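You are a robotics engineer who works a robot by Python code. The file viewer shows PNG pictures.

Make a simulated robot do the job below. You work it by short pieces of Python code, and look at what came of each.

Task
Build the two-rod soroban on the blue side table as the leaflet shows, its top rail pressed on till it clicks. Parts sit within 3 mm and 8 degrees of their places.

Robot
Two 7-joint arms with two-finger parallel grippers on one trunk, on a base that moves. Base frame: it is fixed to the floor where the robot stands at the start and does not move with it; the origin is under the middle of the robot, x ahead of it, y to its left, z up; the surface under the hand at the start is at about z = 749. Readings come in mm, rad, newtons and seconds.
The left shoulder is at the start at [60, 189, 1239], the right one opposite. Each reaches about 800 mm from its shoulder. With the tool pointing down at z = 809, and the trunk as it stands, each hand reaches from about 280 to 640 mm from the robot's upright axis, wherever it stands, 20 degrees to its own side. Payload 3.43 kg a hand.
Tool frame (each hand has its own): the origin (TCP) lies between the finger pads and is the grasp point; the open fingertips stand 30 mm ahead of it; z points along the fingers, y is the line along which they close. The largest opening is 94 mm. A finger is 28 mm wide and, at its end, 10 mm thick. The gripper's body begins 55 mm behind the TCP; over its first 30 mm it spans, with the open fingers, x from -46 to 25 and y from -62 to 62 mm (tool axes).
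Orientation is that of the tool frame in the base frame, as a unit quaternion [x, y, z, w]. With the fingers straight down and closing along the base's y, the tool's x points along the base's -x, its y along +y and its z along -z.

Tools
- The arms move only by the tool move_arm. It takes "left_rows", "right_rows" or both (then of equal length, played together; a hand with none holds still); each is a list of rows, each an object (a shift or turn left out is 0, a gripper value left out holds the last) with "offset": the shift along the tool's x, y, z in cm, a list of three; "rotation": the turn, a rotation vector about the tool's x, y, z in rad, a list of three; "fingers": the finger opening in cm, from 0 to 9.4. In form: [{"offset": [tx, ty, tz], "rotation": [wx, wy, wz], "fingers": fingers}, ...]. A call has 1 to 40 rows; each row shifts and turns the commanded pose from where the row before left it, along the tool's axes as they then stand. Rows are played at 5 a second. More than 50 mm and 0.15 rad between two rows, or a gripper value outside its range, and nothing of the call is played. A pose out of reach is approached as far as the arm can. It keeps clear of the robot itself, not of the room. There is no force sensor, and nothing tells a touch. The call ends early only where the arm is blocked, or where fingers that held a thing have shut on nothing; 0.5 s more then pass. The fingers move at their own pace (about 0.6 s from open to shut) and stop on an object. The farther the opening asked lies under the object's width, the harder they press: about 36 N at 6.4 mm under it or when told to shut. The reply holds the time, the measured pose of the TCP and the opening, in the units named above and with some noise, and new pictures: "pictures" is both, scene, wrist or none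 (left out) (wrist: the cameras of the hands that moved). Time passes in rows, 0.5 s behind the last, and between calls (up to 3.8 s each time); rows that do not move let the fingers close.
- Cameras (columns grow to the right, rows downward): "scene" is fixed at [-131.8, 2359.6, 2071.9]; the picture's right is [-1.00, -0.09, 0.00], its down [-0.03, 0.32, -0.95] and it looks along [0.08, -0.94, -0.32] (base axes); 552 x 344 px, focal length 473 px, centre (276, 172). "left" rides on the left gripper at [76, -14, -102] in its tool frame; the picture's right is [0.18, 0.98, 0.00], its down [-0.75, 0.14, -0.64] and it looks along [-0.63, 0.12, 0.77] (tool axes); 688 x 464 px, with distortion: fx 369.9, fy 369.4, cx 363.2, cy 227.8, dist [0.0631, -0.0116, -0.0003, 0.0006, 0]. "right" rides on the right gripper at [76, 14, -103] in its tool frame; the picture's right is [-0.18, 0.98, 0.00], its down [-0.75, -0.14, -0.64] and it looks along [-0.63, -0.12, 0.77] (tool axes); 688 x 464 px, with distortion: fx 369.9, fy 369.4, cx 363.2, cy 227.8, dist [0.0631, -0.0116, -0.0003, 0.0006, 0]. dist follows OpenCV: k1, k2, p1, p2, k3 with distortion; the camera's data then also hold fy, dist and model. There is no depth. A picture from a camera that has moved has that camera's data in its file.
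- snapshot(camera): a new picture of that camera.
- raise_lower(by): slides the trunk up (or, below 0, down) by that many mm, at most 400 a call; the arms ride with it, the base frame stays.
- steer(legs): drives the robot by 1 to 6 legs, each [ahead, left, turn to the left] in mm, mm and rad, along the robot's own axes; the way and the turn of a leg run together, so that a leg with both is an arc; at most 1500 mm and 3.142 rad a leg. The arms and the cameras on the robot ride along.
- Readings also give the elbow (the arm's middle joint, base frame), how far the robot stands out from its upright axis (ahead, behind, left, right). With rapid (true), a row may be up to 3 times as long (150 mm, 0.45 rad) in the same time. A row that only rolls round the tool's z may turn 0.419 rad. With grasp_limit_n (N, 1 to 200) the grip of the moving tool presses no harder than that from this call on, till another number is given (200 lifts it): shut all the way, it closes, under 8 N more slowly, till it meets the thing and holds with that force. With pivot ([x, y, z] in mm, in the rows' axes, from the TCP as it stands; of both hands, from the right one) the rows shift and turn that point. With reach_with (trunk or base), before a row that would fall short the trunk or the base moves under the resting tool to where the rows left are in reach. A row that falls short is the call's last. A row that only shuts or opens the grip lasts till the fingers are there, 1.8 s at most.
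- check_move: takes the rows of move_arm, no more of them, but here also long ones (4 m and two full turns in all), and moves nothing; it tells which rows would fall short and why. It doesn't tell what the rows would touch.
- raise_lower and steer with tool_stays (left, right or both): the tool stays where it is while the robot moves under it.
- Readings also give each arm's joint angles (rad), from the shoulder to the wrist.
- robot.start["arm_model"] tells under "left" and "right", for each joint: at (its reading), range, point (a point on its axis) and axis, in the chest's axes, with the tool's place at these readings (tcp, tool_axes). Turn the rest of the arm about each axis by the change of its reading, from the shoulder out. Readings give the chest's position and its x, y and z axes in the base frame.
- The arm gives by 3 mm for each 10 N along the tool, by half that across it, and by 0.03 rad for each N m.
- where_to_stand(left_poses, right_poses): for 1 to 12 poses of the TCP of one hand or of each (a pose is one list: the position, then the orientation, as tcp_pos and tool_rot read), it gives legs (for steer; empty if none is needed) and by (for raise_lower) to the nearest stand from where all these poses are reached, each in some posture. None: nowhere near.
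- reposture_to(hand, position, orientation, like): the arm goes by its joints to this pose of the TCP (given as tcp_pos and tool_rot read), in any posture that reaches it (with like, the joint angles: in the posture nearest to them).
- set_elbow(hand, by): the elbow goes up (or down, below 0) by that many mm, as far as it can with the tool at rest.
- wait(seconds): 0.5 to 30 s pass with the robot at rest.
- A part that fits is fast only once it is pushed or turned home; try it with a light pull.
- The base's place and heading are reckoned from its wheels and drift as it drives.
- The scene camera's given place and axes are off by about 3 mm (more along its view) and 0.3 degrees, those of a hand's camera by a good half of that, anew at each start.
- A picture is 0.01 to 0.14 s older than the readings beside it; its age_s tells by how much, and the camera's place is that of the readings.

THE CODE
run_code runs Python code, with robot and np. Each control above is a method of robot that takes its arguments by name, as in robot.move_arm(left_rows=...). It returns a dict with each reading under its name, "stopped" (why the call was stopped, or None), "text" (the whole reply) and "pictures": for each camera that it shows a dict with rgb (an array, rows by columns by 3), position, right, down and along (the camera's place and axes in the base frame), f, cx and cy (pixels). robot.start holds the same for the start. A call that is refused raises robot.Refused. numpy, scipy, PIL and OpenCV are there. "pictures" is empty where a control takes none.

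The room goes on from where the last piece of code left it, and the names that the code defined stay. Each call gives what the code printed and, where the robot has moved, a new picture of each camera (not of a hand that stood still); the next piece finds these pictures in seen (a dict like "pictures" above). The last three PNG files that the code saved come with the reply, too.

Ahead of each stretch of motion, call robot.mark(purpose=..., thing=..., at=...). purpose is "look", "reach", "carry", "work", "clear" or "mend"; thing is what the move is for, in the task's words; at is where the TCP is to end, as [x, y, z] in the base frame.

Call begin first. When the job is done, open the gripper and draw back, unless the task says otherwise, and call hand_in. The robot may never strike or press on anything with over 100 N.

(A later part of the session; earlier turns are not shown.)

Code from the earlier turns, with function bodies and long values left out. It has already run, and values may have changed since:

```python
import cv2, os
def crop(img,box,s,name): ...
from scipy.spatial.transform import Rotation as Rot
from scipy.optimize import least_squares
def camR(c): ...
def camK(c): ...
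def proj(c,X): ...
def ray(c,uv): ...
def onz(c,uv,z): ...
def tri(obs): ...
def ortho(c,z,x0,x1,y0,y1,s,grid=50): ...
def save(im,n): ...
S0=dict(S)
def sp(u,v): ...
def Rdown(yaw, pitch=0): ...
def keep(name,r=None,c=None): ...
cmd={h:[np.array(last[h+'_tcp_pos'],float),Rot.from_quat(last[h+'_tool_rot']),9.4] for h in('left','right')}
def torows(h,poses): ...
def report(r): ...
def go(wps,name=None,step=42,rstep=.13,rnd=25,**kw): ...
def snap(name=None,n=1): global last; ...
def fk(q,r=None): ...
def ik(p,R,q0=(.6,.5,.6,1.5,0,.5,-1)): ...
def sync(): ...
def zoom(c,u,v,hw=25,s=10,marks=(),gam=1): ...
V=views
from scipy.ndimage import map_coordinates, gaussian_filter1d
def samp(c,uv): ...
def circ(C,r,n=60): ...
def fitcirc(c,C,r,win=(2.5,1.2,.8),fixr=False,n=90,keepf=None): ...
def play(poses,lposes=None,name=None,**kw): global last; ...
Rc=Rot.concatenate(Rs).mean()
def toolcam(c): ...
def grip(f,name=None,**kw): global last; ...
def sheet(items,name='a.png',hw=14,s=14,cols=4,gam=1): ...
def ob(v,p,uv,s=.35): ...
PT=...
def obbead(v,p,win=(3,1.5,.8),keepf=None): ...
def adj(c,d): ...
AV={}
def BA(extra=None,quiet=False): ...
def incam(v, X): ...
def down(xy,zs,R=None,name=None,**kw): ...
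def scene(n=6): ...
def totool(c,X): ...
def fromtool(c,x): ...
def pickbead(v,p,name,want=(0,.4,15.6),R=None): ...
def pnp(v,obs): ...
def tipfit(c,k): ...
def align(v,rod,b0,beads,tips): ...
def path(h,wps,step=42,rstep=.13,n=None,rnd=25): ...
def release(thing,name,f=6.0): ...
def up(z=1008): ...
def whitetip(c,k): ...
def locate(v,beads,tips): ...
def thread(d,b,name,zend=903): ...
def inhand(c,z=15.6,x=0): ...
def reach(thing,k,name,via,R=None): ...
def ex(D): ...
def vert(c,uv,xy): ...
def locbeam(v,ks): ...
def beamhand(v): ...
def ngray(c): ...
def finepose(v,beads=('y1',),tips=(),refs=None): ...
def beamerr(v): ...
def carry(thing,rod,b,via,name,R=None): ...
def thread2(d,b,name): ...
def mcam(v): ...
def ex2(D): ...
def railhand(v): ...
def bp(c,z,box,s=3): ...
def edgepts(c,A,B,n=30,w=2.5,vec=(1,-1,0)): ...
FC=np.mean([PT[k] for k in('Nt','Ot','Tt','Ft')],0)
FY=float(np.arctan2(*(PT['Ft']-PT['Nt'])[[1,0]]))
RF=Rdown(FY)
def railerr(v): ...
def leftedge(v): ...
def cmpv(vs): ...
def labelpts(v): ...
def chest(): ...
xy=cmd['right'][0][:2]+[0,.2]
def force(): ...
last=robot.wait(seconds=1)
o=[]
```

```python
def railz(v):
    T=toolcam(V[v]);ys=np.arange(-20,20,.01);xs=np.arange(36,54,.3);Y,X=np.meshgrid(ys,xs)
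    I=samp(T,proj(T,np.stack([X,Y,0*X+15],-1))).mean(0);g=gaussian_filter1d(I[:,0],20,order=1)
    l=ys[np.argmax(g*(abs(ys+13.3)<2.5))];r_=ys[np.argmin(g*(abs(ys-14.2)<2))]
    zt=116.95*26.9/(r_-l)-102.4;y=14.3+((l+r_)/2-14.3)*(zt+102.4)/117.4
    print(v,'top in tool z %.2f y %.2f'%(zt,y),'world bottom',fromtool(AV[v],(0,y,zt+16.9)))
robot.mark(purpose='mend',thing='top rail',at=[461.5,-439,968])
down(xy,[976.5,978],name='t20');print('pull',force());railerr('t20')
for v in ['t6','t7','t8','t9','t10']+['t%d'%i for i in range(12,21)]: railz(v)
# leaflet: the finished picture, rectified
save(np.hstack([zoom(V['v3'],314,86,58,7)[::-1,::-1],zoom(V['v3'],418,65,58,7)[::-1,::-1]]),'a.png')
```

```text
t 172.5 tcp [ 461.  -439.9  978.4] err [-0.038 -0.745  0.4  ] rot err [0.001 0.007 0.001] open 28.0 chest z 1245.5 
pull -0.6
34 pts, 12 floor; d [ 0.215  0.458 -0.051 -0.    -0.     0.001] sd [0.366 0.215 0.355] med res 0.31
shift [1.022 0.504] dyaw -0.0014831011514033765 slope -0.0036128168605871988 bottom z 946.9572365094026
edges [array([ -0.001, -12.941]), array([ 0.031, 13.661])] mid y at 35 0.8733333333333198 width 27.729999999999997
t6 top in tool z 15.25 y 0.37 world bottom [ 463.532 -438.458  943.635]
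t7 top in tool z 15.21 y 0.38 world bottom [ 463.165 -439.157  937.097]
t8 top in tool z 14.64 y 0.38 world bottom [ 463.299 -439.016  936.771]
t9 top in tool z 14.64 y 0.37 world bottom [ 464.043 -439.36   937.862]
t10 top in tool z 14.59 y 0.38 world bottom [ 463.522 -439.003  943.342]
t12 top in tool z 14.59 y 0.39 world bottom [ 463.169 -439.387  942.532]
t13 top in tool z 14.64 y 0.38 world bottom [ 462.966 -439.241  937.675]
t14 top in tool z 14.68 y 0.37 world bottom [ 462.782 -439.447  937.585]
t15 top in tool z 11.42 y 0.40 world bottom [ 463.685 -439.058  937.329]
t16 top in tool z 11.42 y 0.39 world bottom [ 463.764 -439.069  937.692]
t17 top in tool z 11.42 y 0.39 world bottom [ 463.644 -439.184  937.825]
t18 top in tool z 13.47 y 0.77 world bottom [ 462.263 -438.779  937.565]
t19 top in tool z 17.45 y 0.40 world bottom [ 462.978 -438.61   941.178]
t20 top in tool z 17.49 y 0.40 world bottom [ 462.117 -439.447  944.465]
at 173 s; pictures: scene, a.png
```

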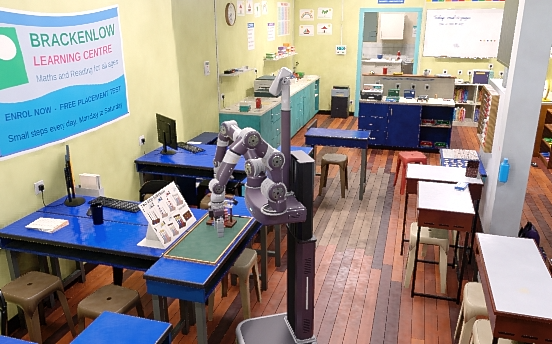

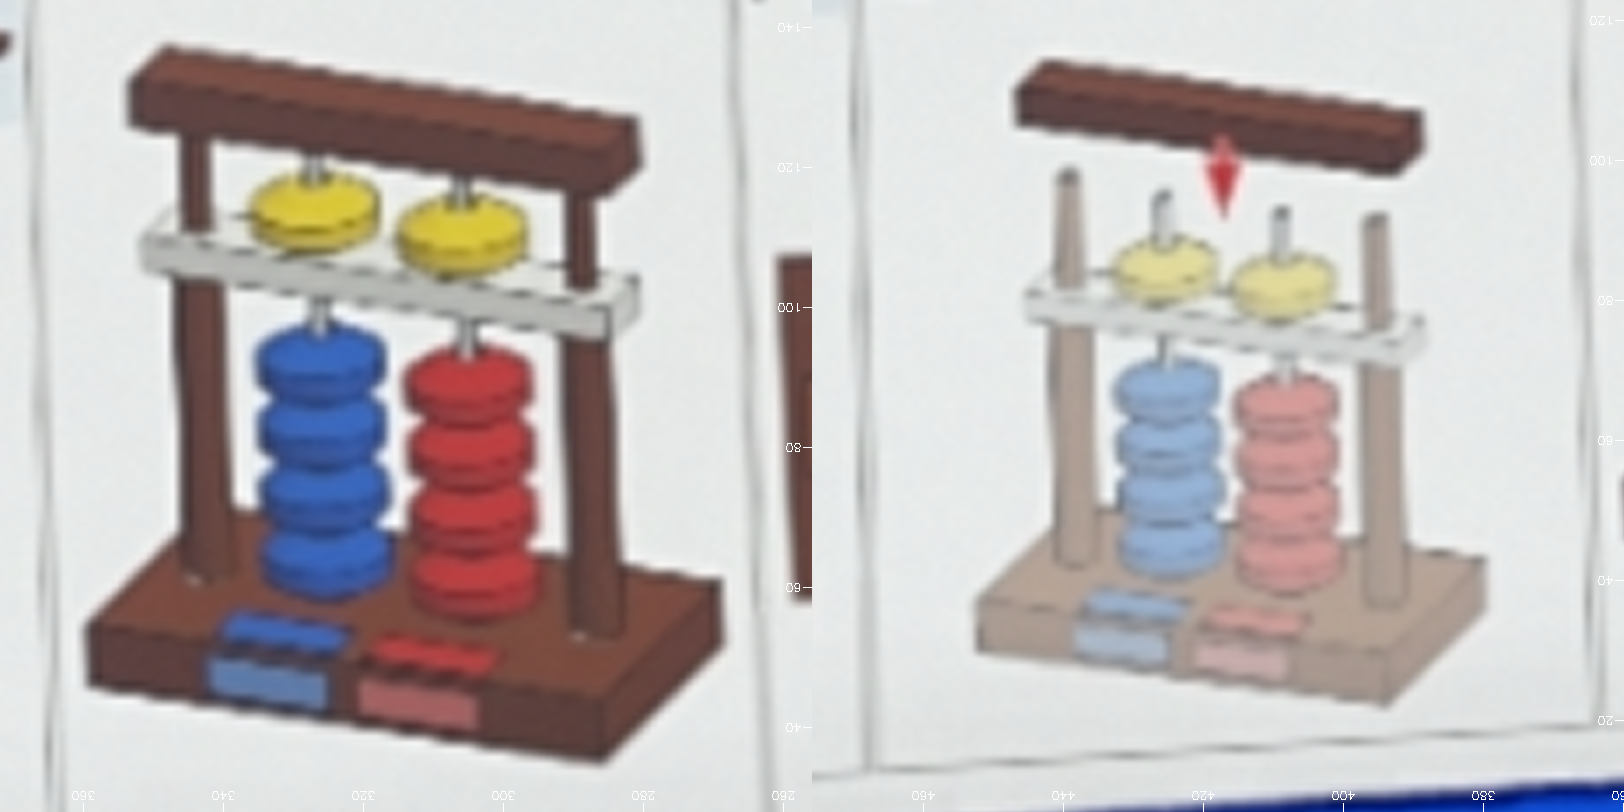

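```python
c=mcam('v3');c2=mcam('v2')
sift=cv2.SIFT_create(contrastThreshold=.02)
def kp(c,box):
    g=cv2.resize(cv2.cvtColor(c['rgb'],cv2.COLOR_RGB2GRAY),None,fx=2,fy=2,interpolation=cv2.INTER_CUBIC);m=np.zeros(g.shape,np.uint8);m[2*box[1]:2*box[3],2*box[0]:2*box[2]]=255
    k,dsc=sift.detectAndCompute(g,m);return np.array([x.pt for x in k])/2-.25,dsc
XS=[]
k1,d1=kp(c,(160,10,480,280))
for cc,box in[(AV['v4'],(240,210,480,285)),(AV['f1'],(490,160,688,250)),(AV['f2'],(480,150,688,250)),(AV['v1'],(265,200,500,285))]:
    k2,d2=kp(cc,box)
    for m,n in cv2.BFMatcher().knnMatch(d1,d2,k=2):
        if m.distance<.75*n.distance:
            X,e=tri([(c,k1[m.queryIdx]),(cc,k2[m.trainIdx])])
            if np.abs(e).max()<1.5 and 650<X[0]<850: XS.append(X)
XS=np.array(XS);s=least_squares(lambda p:XS[:,0]-(p[0]+p[1]*(XS[:,1]+330)+p[2]*(XS[:,2]-800)),[720,.19,.6],loss='cauchy');p=s.x;print(len(XS),p,np.median(abs(s.fun)))
n=np.array([1,-p[1],-p[2]]);n/=np.linalg.norm(n);O=np.array([p[0],-330,800]);e1=np.cross(n,[0,0,1]);e1/=np.linalg.norm(e1);e2=np.cross(n,e1)
def rect(c,uv0=(314,86),s=8):
    c3=mcam('v3');v=ray(c3,uv0);C=c3['position']+v*((O-c3['position'])@n)/(v@n)
    a,b=np.meshgrid(np.arange(-50,50,1/s),np.arange(-65,65,1/s));m=proj(c,C+a[...,None]*e1+b[...,None]*e2).astype(np.float32)
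    return cv2.remap(c['rgb'],m[...,0],m[...,1],cv2.INTER_CUBIC)
save((255*(np.hstack([rect(c),rect(AV['f2'])])/255)**.7).astype(np.uint8),'a.png')
```

```text
200 [705.736   0.209   0.562] 1.0687947286468784
at 173 s; pictures: a.png
```

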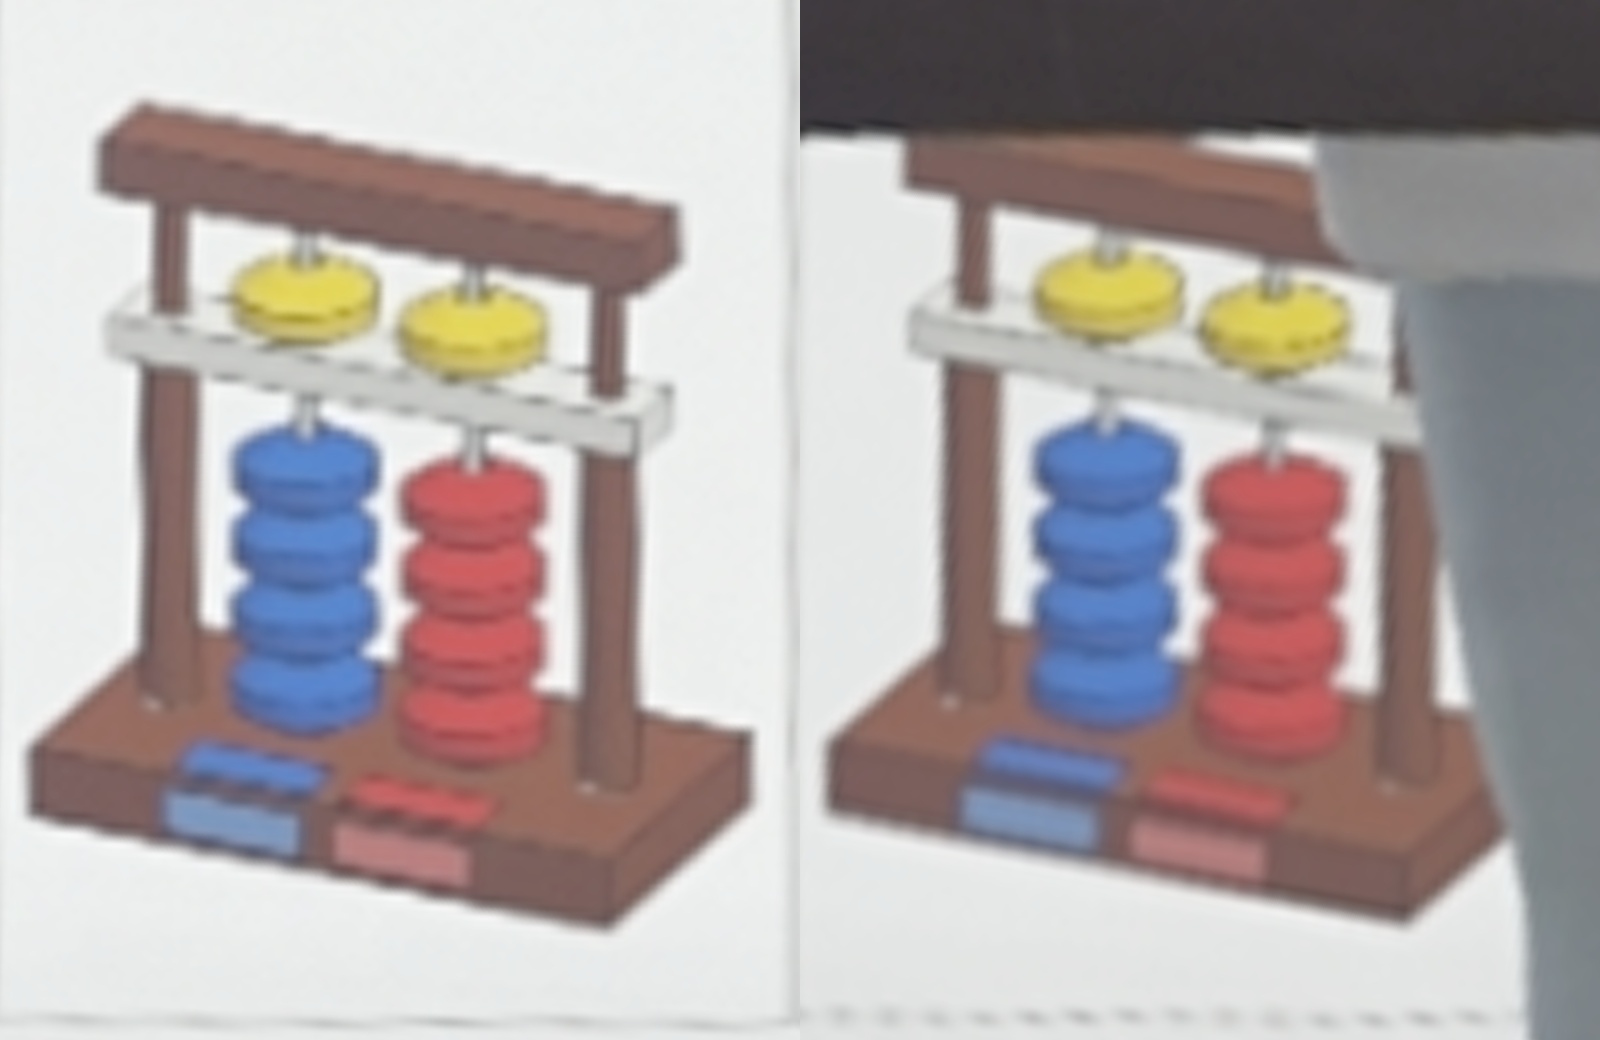

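```python
RH=np.array([-.75,.4,34.4])
grip(0,grasp_limit_n=200)
p=cmd['right'][0];R2=Rot.from_rotvec([0,-.004,0])*cmd['right'][1]
down(xy,[984,998,1014,1021,1021,1013,998,988,985,984],R=R2,name='t21');print('pull',force())
d,dy=railerr('t21');railz('t21')
```

```text
t 173.1 tcp [ 460.7 -439.8  977.9] err [-0.338 -0.645 -0.1  ] rot err [ 0.004 -0.001  0.001] open 27.3 chest z 1245.5 
t 175.4 tcp [ 459.9 -439.7  982.1] err [-1.138 -0.545 -1.9  ] rot err [0.004 0.003 0.001] open 27.3 chest z 1240.3 
pull -1.5
32 pts, 12 floor; d [ 0.298 -1.534  0.772 -0.    -0.001 -0.   ] sd [0.404 0.249 0.38 ] med res 0.27
shift [-0.149  1.395] dyaw -0.0018046093487418258 slope 0.0035368196249725556 bottom z 948.4909098630228
edges [array([ -0.   , -12.985]), array([ 0.023, 13.798])] mid y at 35 0.8024999999999816 width 27.59833333333333
t21 top in tool z 17.54 y 0.39 world bottom [ 462.463 -440.173  948.451]
at 175 s; pictures: scene, right
```

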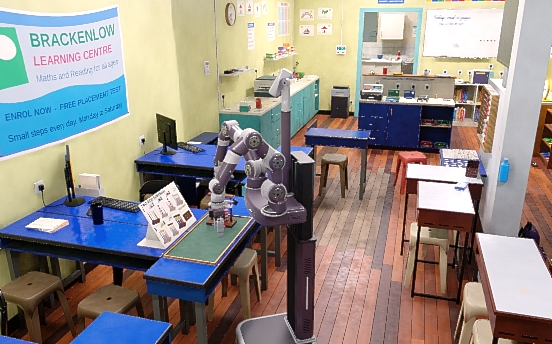

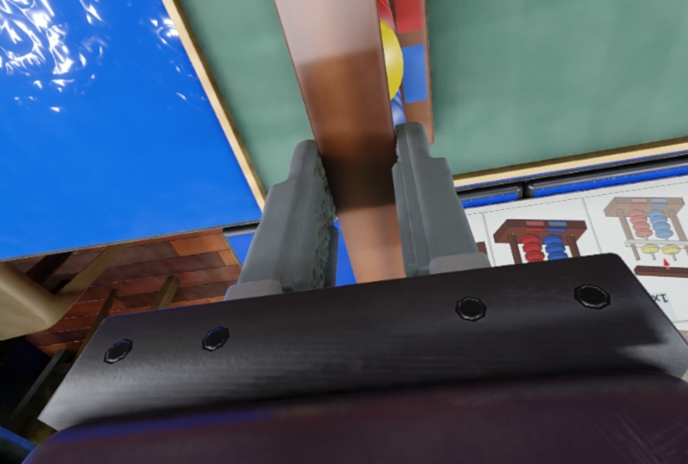

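```python
import io,contextlib
def meas(nm):
    with contextlib.redirect_stdout(io.StringIO()): d,dy=railerr(nm)
    railz(nm);print('   pull',force(),'shift',d[:2],last['chest axes'][2],last['chest position']);return d
robot.mark(purpose='work',thing='top rail',at=[461,-439,971])
xy=cmd['right'][0][:2]+[0,.9]
down(xy,[983.7,982.5,980.5,978],name='t22');d=meas('t22')
assert np.linalg.norm(d[:2])<1.2 and force()>-8
for i,z in enumerate([976.5,975,973.5,972]):
    down(xy,[z],name='t%d'%(23+i));meas('t%d'%(23+i))
```

```text
t 176.8 tcp [ 460.3 -438.2  978.7] err [-0.738  0.055  0.7  ] rot err [0.002 0.001 0.001] open 27.3 chest z 1240.3 
t22 top in tool z 17.45 y 0.40 world bottom [ 462.342 -438.284  944.758]
   pull 0.5 shift [-0.026 -0.483] [0.001, -0.0009, 1.0] [76.2, -12.2, 1240.3]
t 177.4 tcp [ 460.1 -438.5  975.6] err [-0.938 -0.245 -0.9  ] rot err [0.004 0.003 0.001] open 27.3 chest z 1240.2 
t23 top in tool z 17.45 y 0.40 world bottom [ 462.296 -438.471  942.465]
   pull 0.4 shift [ 0.02  -0.296] [0.0011, -0.0008, 1.0] [76.3, -12.1, 1240.2]
t 177.8 tcp [ 460.5 -438.4  975.8] err [-0.538 -0.145  0.8  ] rot err [0.002 0.003 0.001] open 27.3 chest z 1240.3 
t24 top in tool z 17.45 y 0.40 world bottom [ 462.155 -438.251  941.579]
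   pull -0.5 shift [ 0.161 -0.516] [0.001, -0.0008, 1.0] [76.2, -12.2, 1240.3]
t 178.3 tcp [ 460.7 -437.5  974.2] err [-0.338  0.755  0.7  ] rot err [0.002 0.003 0.001] open 27.3 chest z 1240.3 
t25 top in tool z 17.45 y 0.40 world bottom [ 462.376 -438.611  940.848]
   pull 0.4 shift [-0.06  -0.156] [0.0011, -0.0008, 1.0] [76.3, -12.1, 1240.3]
t 178.8 tcp [ 462.1 -438.8  972.4] err [ 1.062 -0.545  0.4  ] rot err [0.002 0.005 0.001] open 27.3 chest z 1240.3 
t26 top in tool z 17.45 y 0.40 world bottom [ 462.869 -438.673  938.367]
   pull 1.4 shift [-0.552 -0.095] [0.001, -0.001, 1.0] [76.2, -12.4, 1240.3]
at 179 s; pictures: scene, right
```

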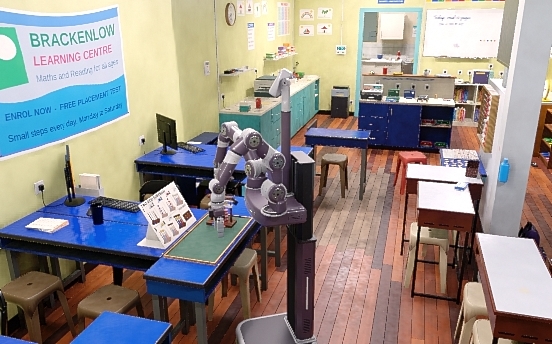

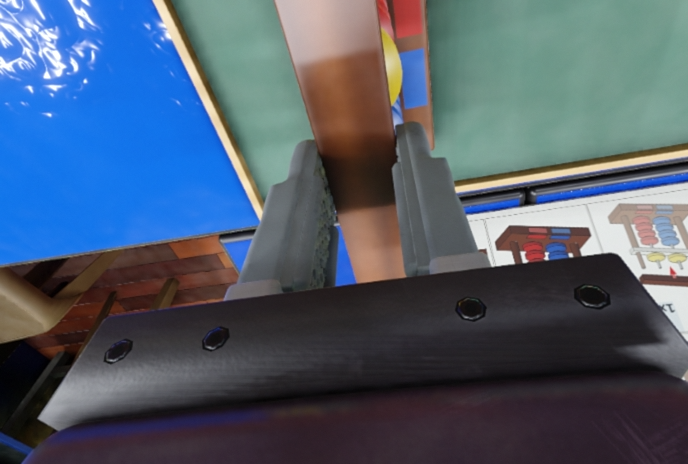

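```python
for zs,nm in(([970.5],'t27'),([968.5],'t28'),([965,962.5,961],'t29')):
    down(xy,zs,name=nm);meas(nm)
for v in('t6','t7','t8','t9','t10','t12','t13','t14','t25','t26','t27','t28','t29'): print(v,labelpts(v),fromtool(AV[v],(0,0,20)),(Rot.from_matrix(camR(AV[v]).T)*Rc.inv()*RF.inv()).as_rotvec()*1000)
```

```text
t 179.4 tcp [ 460.7 -438.9  971. ] err [-0.338 -0.645  0.5  ] rot err [0.    0.009 0.001] open 27.3 chest z 1240.3 
t27 top in tool z 17.35 y 0.40 world bottom [ 462.592 -438.841  937.23 ]
   pull 3.3 shift [-0.276  0.073] [0.0011, -0.0011, 1.0] [76.3, -12.5, 1240.3]
t 179.8 tcp [ 460.6 -439.1  971. ] err [-0.438 -0.845  2.5  ] rot err [0.    0.009 0.001] open 27.3 chest z 1240.4 
t28 top in tool z 17.35 y 0.40 world bottom [ 462.71  -438.932  937.09 ]
   pull -7.8 shift [-0.394  0.164] [0.0006, -0.0004, 1.0] [75.8, -11.6, 1240.4]
t 180.6 tcp [ 460.5 -439.1  970.8] err [-0.538 -0.845  9.8  ] rot err [-0.     0.003  0.001] open 27.3 chest z 1239.7 
t29 top in tool z 17.08 y 0.36 world bottom [ 462.466 -438.816  936.988]
   pull -30.4 shift [-0.16   0.011] [-0.0009, 0.0006, 1.0] [73.7, -9.9, 1239.7]
t6 [415.127  75.173] [ 463.412 -438.751  955.787] [-5.66  -3.285 -0.099]
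t7 [415.831  79.1  ] [ 463.09  -439.499  949.204] [-2.473  0.568  0.838]
t8 [416.331  77.71 ] [ 463.151 -439.31   948.31 ] [-7.028 -5.771  0.576]
t9 [416.162  77.955] [ 463.973 -439.665  949.401] [-5.142  0.863  0.856]
t10 [415.137  76.343] [ 463.448 -439.36   954.836] [-1.545  0.592  2.505]
t12 [415.611  77.758] [ 463.115 -439.761  954.026] [-0.91   2.553  2.805]
t13 [416.112  78.195] [ 462.846 -439.554  949.214] [-5.296 -3.309  2.084]
t14 [416.154  78.043] [ 462.653 -439.748  949.167] [-5.496 -4.283  2.323]
t25 [414.708  77.31 ] [ 462.234 -439.038  955.193] [ 2.441 -3.939  2.183]
t26 [414.795  78.264] [ 462.759 -439.115  952.712] [ 3.467 -1.666  2.139]
t27 [415.254  78.992] [ 462.502 -439.254  951.484] [ 1.451 -0.354  2.761]
t28 [415.24  78.97] [ 462.616 -439.362  951.343] [ 2.651 -0.648  2.46 ]
t29 [415.486  77.641] [ 462.299 -439.155  950.969] [-1.059 -6.38   1.497]
at 181 s; pictures: scene
```

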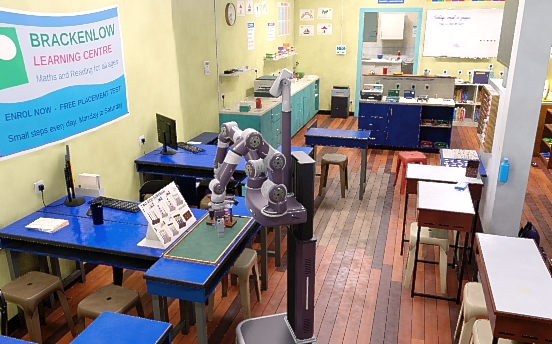

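```python
down(xy,[959,957.5],name='t30');meas('t30')
zrest=fromtool(AV['t30'],(0,0,0))[2]-.6;print(zrest)
down(xy,[961,zrest-4,zrest-1.5,zrest],name='t31');meas('t31')
```

```text
t 181.3 tcp [ 461.  -438.3  969.5] err [-0.038 -0.045 12.   ] rot err [-0.005 -0.001  0.001] open 27.4 chest z 1241.0 
t30 top in tool z 15.60 y 0.36 world bottom [ 462.867 -438.873  937.313]
   pull -41.5 shift [-0.578  0.071] [-0.0014, 0.0013, 1.0] [73.6, -7.8, 1241.0]
969.2145036538955
t 182.3 tcp [ 461.1 -438.4  969.3] err [ 0.062 -0.145  0.085] rot err [-0.002  0.001  0.001] open 27.2 chest z 1240.4 
t31 top in tool z 15.38 y 0.37 world bottom [ 462.822 -439.222  937.86 ]
   pull -6.9 shift [-0.527  0.426] [0.0006, -0.0005, 1.0] [76.1, -11.5, 1240.4]
at 182 s; pictures: scene
```

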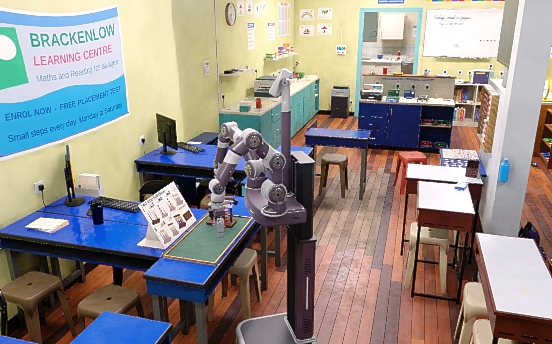

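```python
z=zrest
for i in range(3):
    z+=1.2 if i==0 else .8
    nm='t%d'%(32+i);down(xy,[z],name=nm);meas(nm)
    if force()>=2.5 or fromtool(AV[nm],(0,0,0))[2]>zrest+2: break
```

```text
t 182.7 tcp [ 461.2 -438.5  969.3] err [ 0.162 -0.245 -1.115] rot err [-0.001 -0.001  0.001] open 27.2 chest z 1240.6 
t32 top in tool z 15.29 y 0.39 world bottom [ 462.83  -438.997  937.935]
   pull -5.0 shift [-0.531  0.221] [0.0007, -0.0006, 1.0] [76.2, -11.6, 1240.6]
t 183.2 tcp [ 461.3 -438.6  969.4] err [ 0.262 -0.345 -1.815] rot err [-0.001 -0.001  0.001] open 27.2 chest z 1239.5 
t33 top in tool z 15.29 y 0.40 world bottom [ 462.771 -439.088  937.668]
   pull 6.8 shift [-0.471  0.318] [0.0014, -0.0012, 1.0] [76.2, -11.8, 1239.5]
at 183 s; pictures: scene
```

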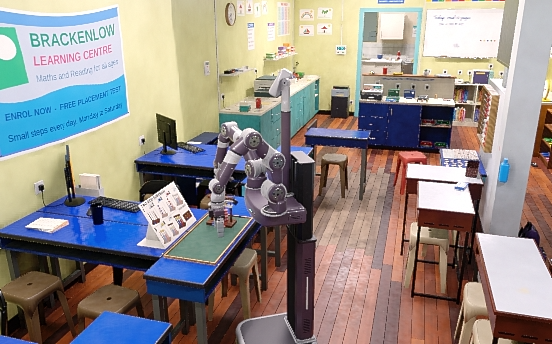

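```python
robot.mark(purpose='clear',thing='top rail',at=[425,-355,1075])
grip(6.0,name='t40',grasp_limit_n=200);meas('t40')
go([up(1025),((425,-355,1075),Rdown(-.65),9.4)],name='end')
c=mcam('end');u=np.array([np.cos(FY),np.sin(FY),0]);w=np.array([-u[1],u[0],0]);C0=np.r_[FC[:2],0]
def rectpts(L,W,z): return np.array([C0+a*u+b*w+[0,0,z] for a in np.linspace(-L/2,L/2,15) for b in(-W/2,W/2)])
mk=[proj(c,rectpts(168,28,954.5)),proj(c,rectpts(164,24,899))]
for k in('Ot','Tt'):
    for z in(796.5,818.3,840,861.8,914): mk.append(proj(c,circ(np.r_[PT[k][:2],z],21,36)[6:19]))
save(np.hstack([zoom(c,335,160,130,3.2,marks=m)[::-1,::-1] for m in([],mk)]),'a.png')
S2=scene();save(np.hstack([zoom(x,200,240,80,5) for x in(S0,S2)]),'b.png')
```

```text
t 183.9 tcp [ 460.6 -438.3  972.3] err [-0.438 -0.045  1.085] rot err [-0.001 -0.001  0.001] open 60.3 chest z 1240.1 
code48:36: RuntimeWarning: All-NaN slice encountered
  if np.nanmax(np.abs(e))<2.5 and X[2]<900 and np.isfinite(e).all(): X0.append(X);ids.append(i)
t40 top in tool z 18.00 y 0.27 world bottom [ 463.363 -438.464  937.087]
   pull -2.5 shift [-1.072 -0.435] [0.001, -0.0006, 1.0] [77.0, -11.9, 1240.1]
t 185.6 tcp [ 427.  -355.  1076.9] err [2.  0.  1.9] rot err [0.    0.006 0.003] open 92.4 chest z 1240.1
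at 186 s; pictures: scene, right, a.png, b.png
```

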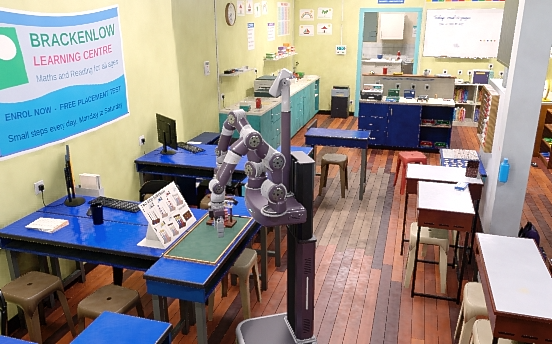

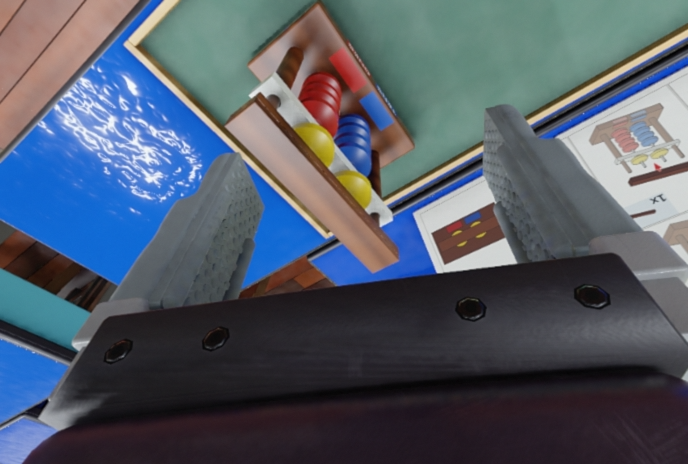

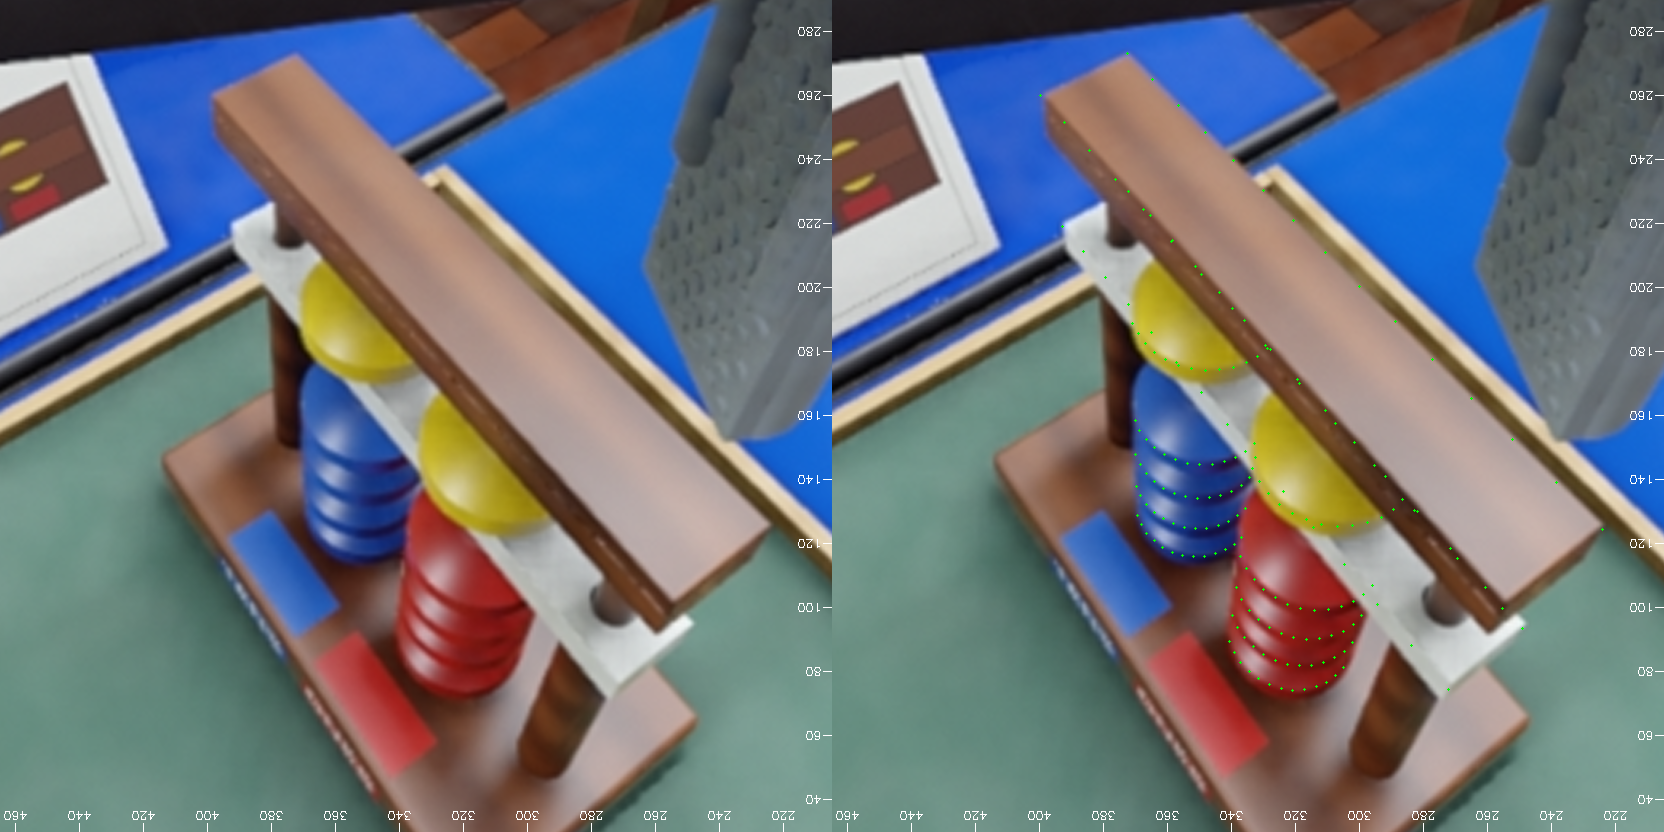

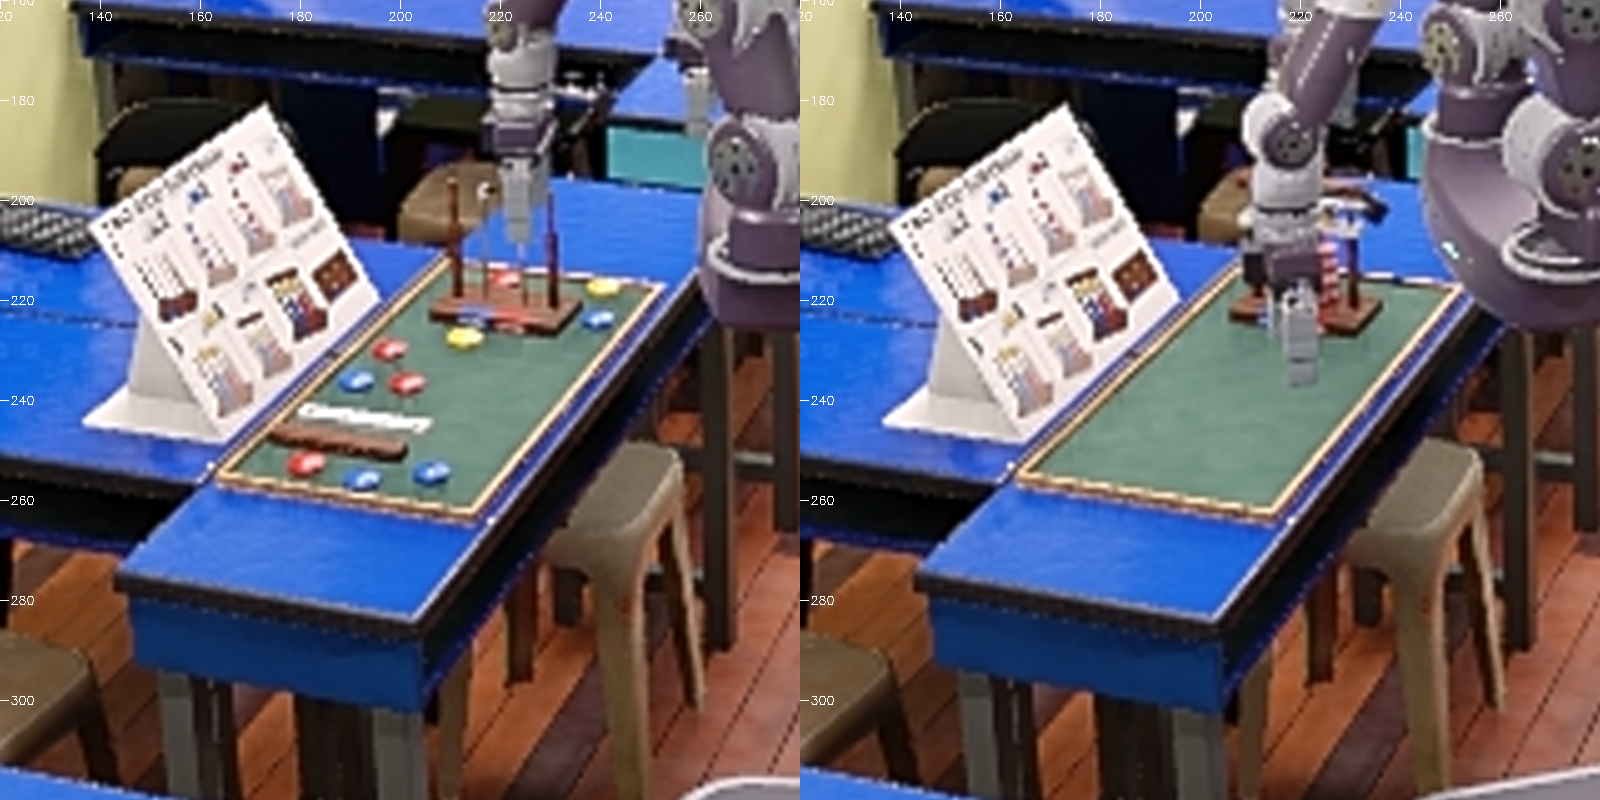

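Request:
hand_in()

```text
Handed in.
```

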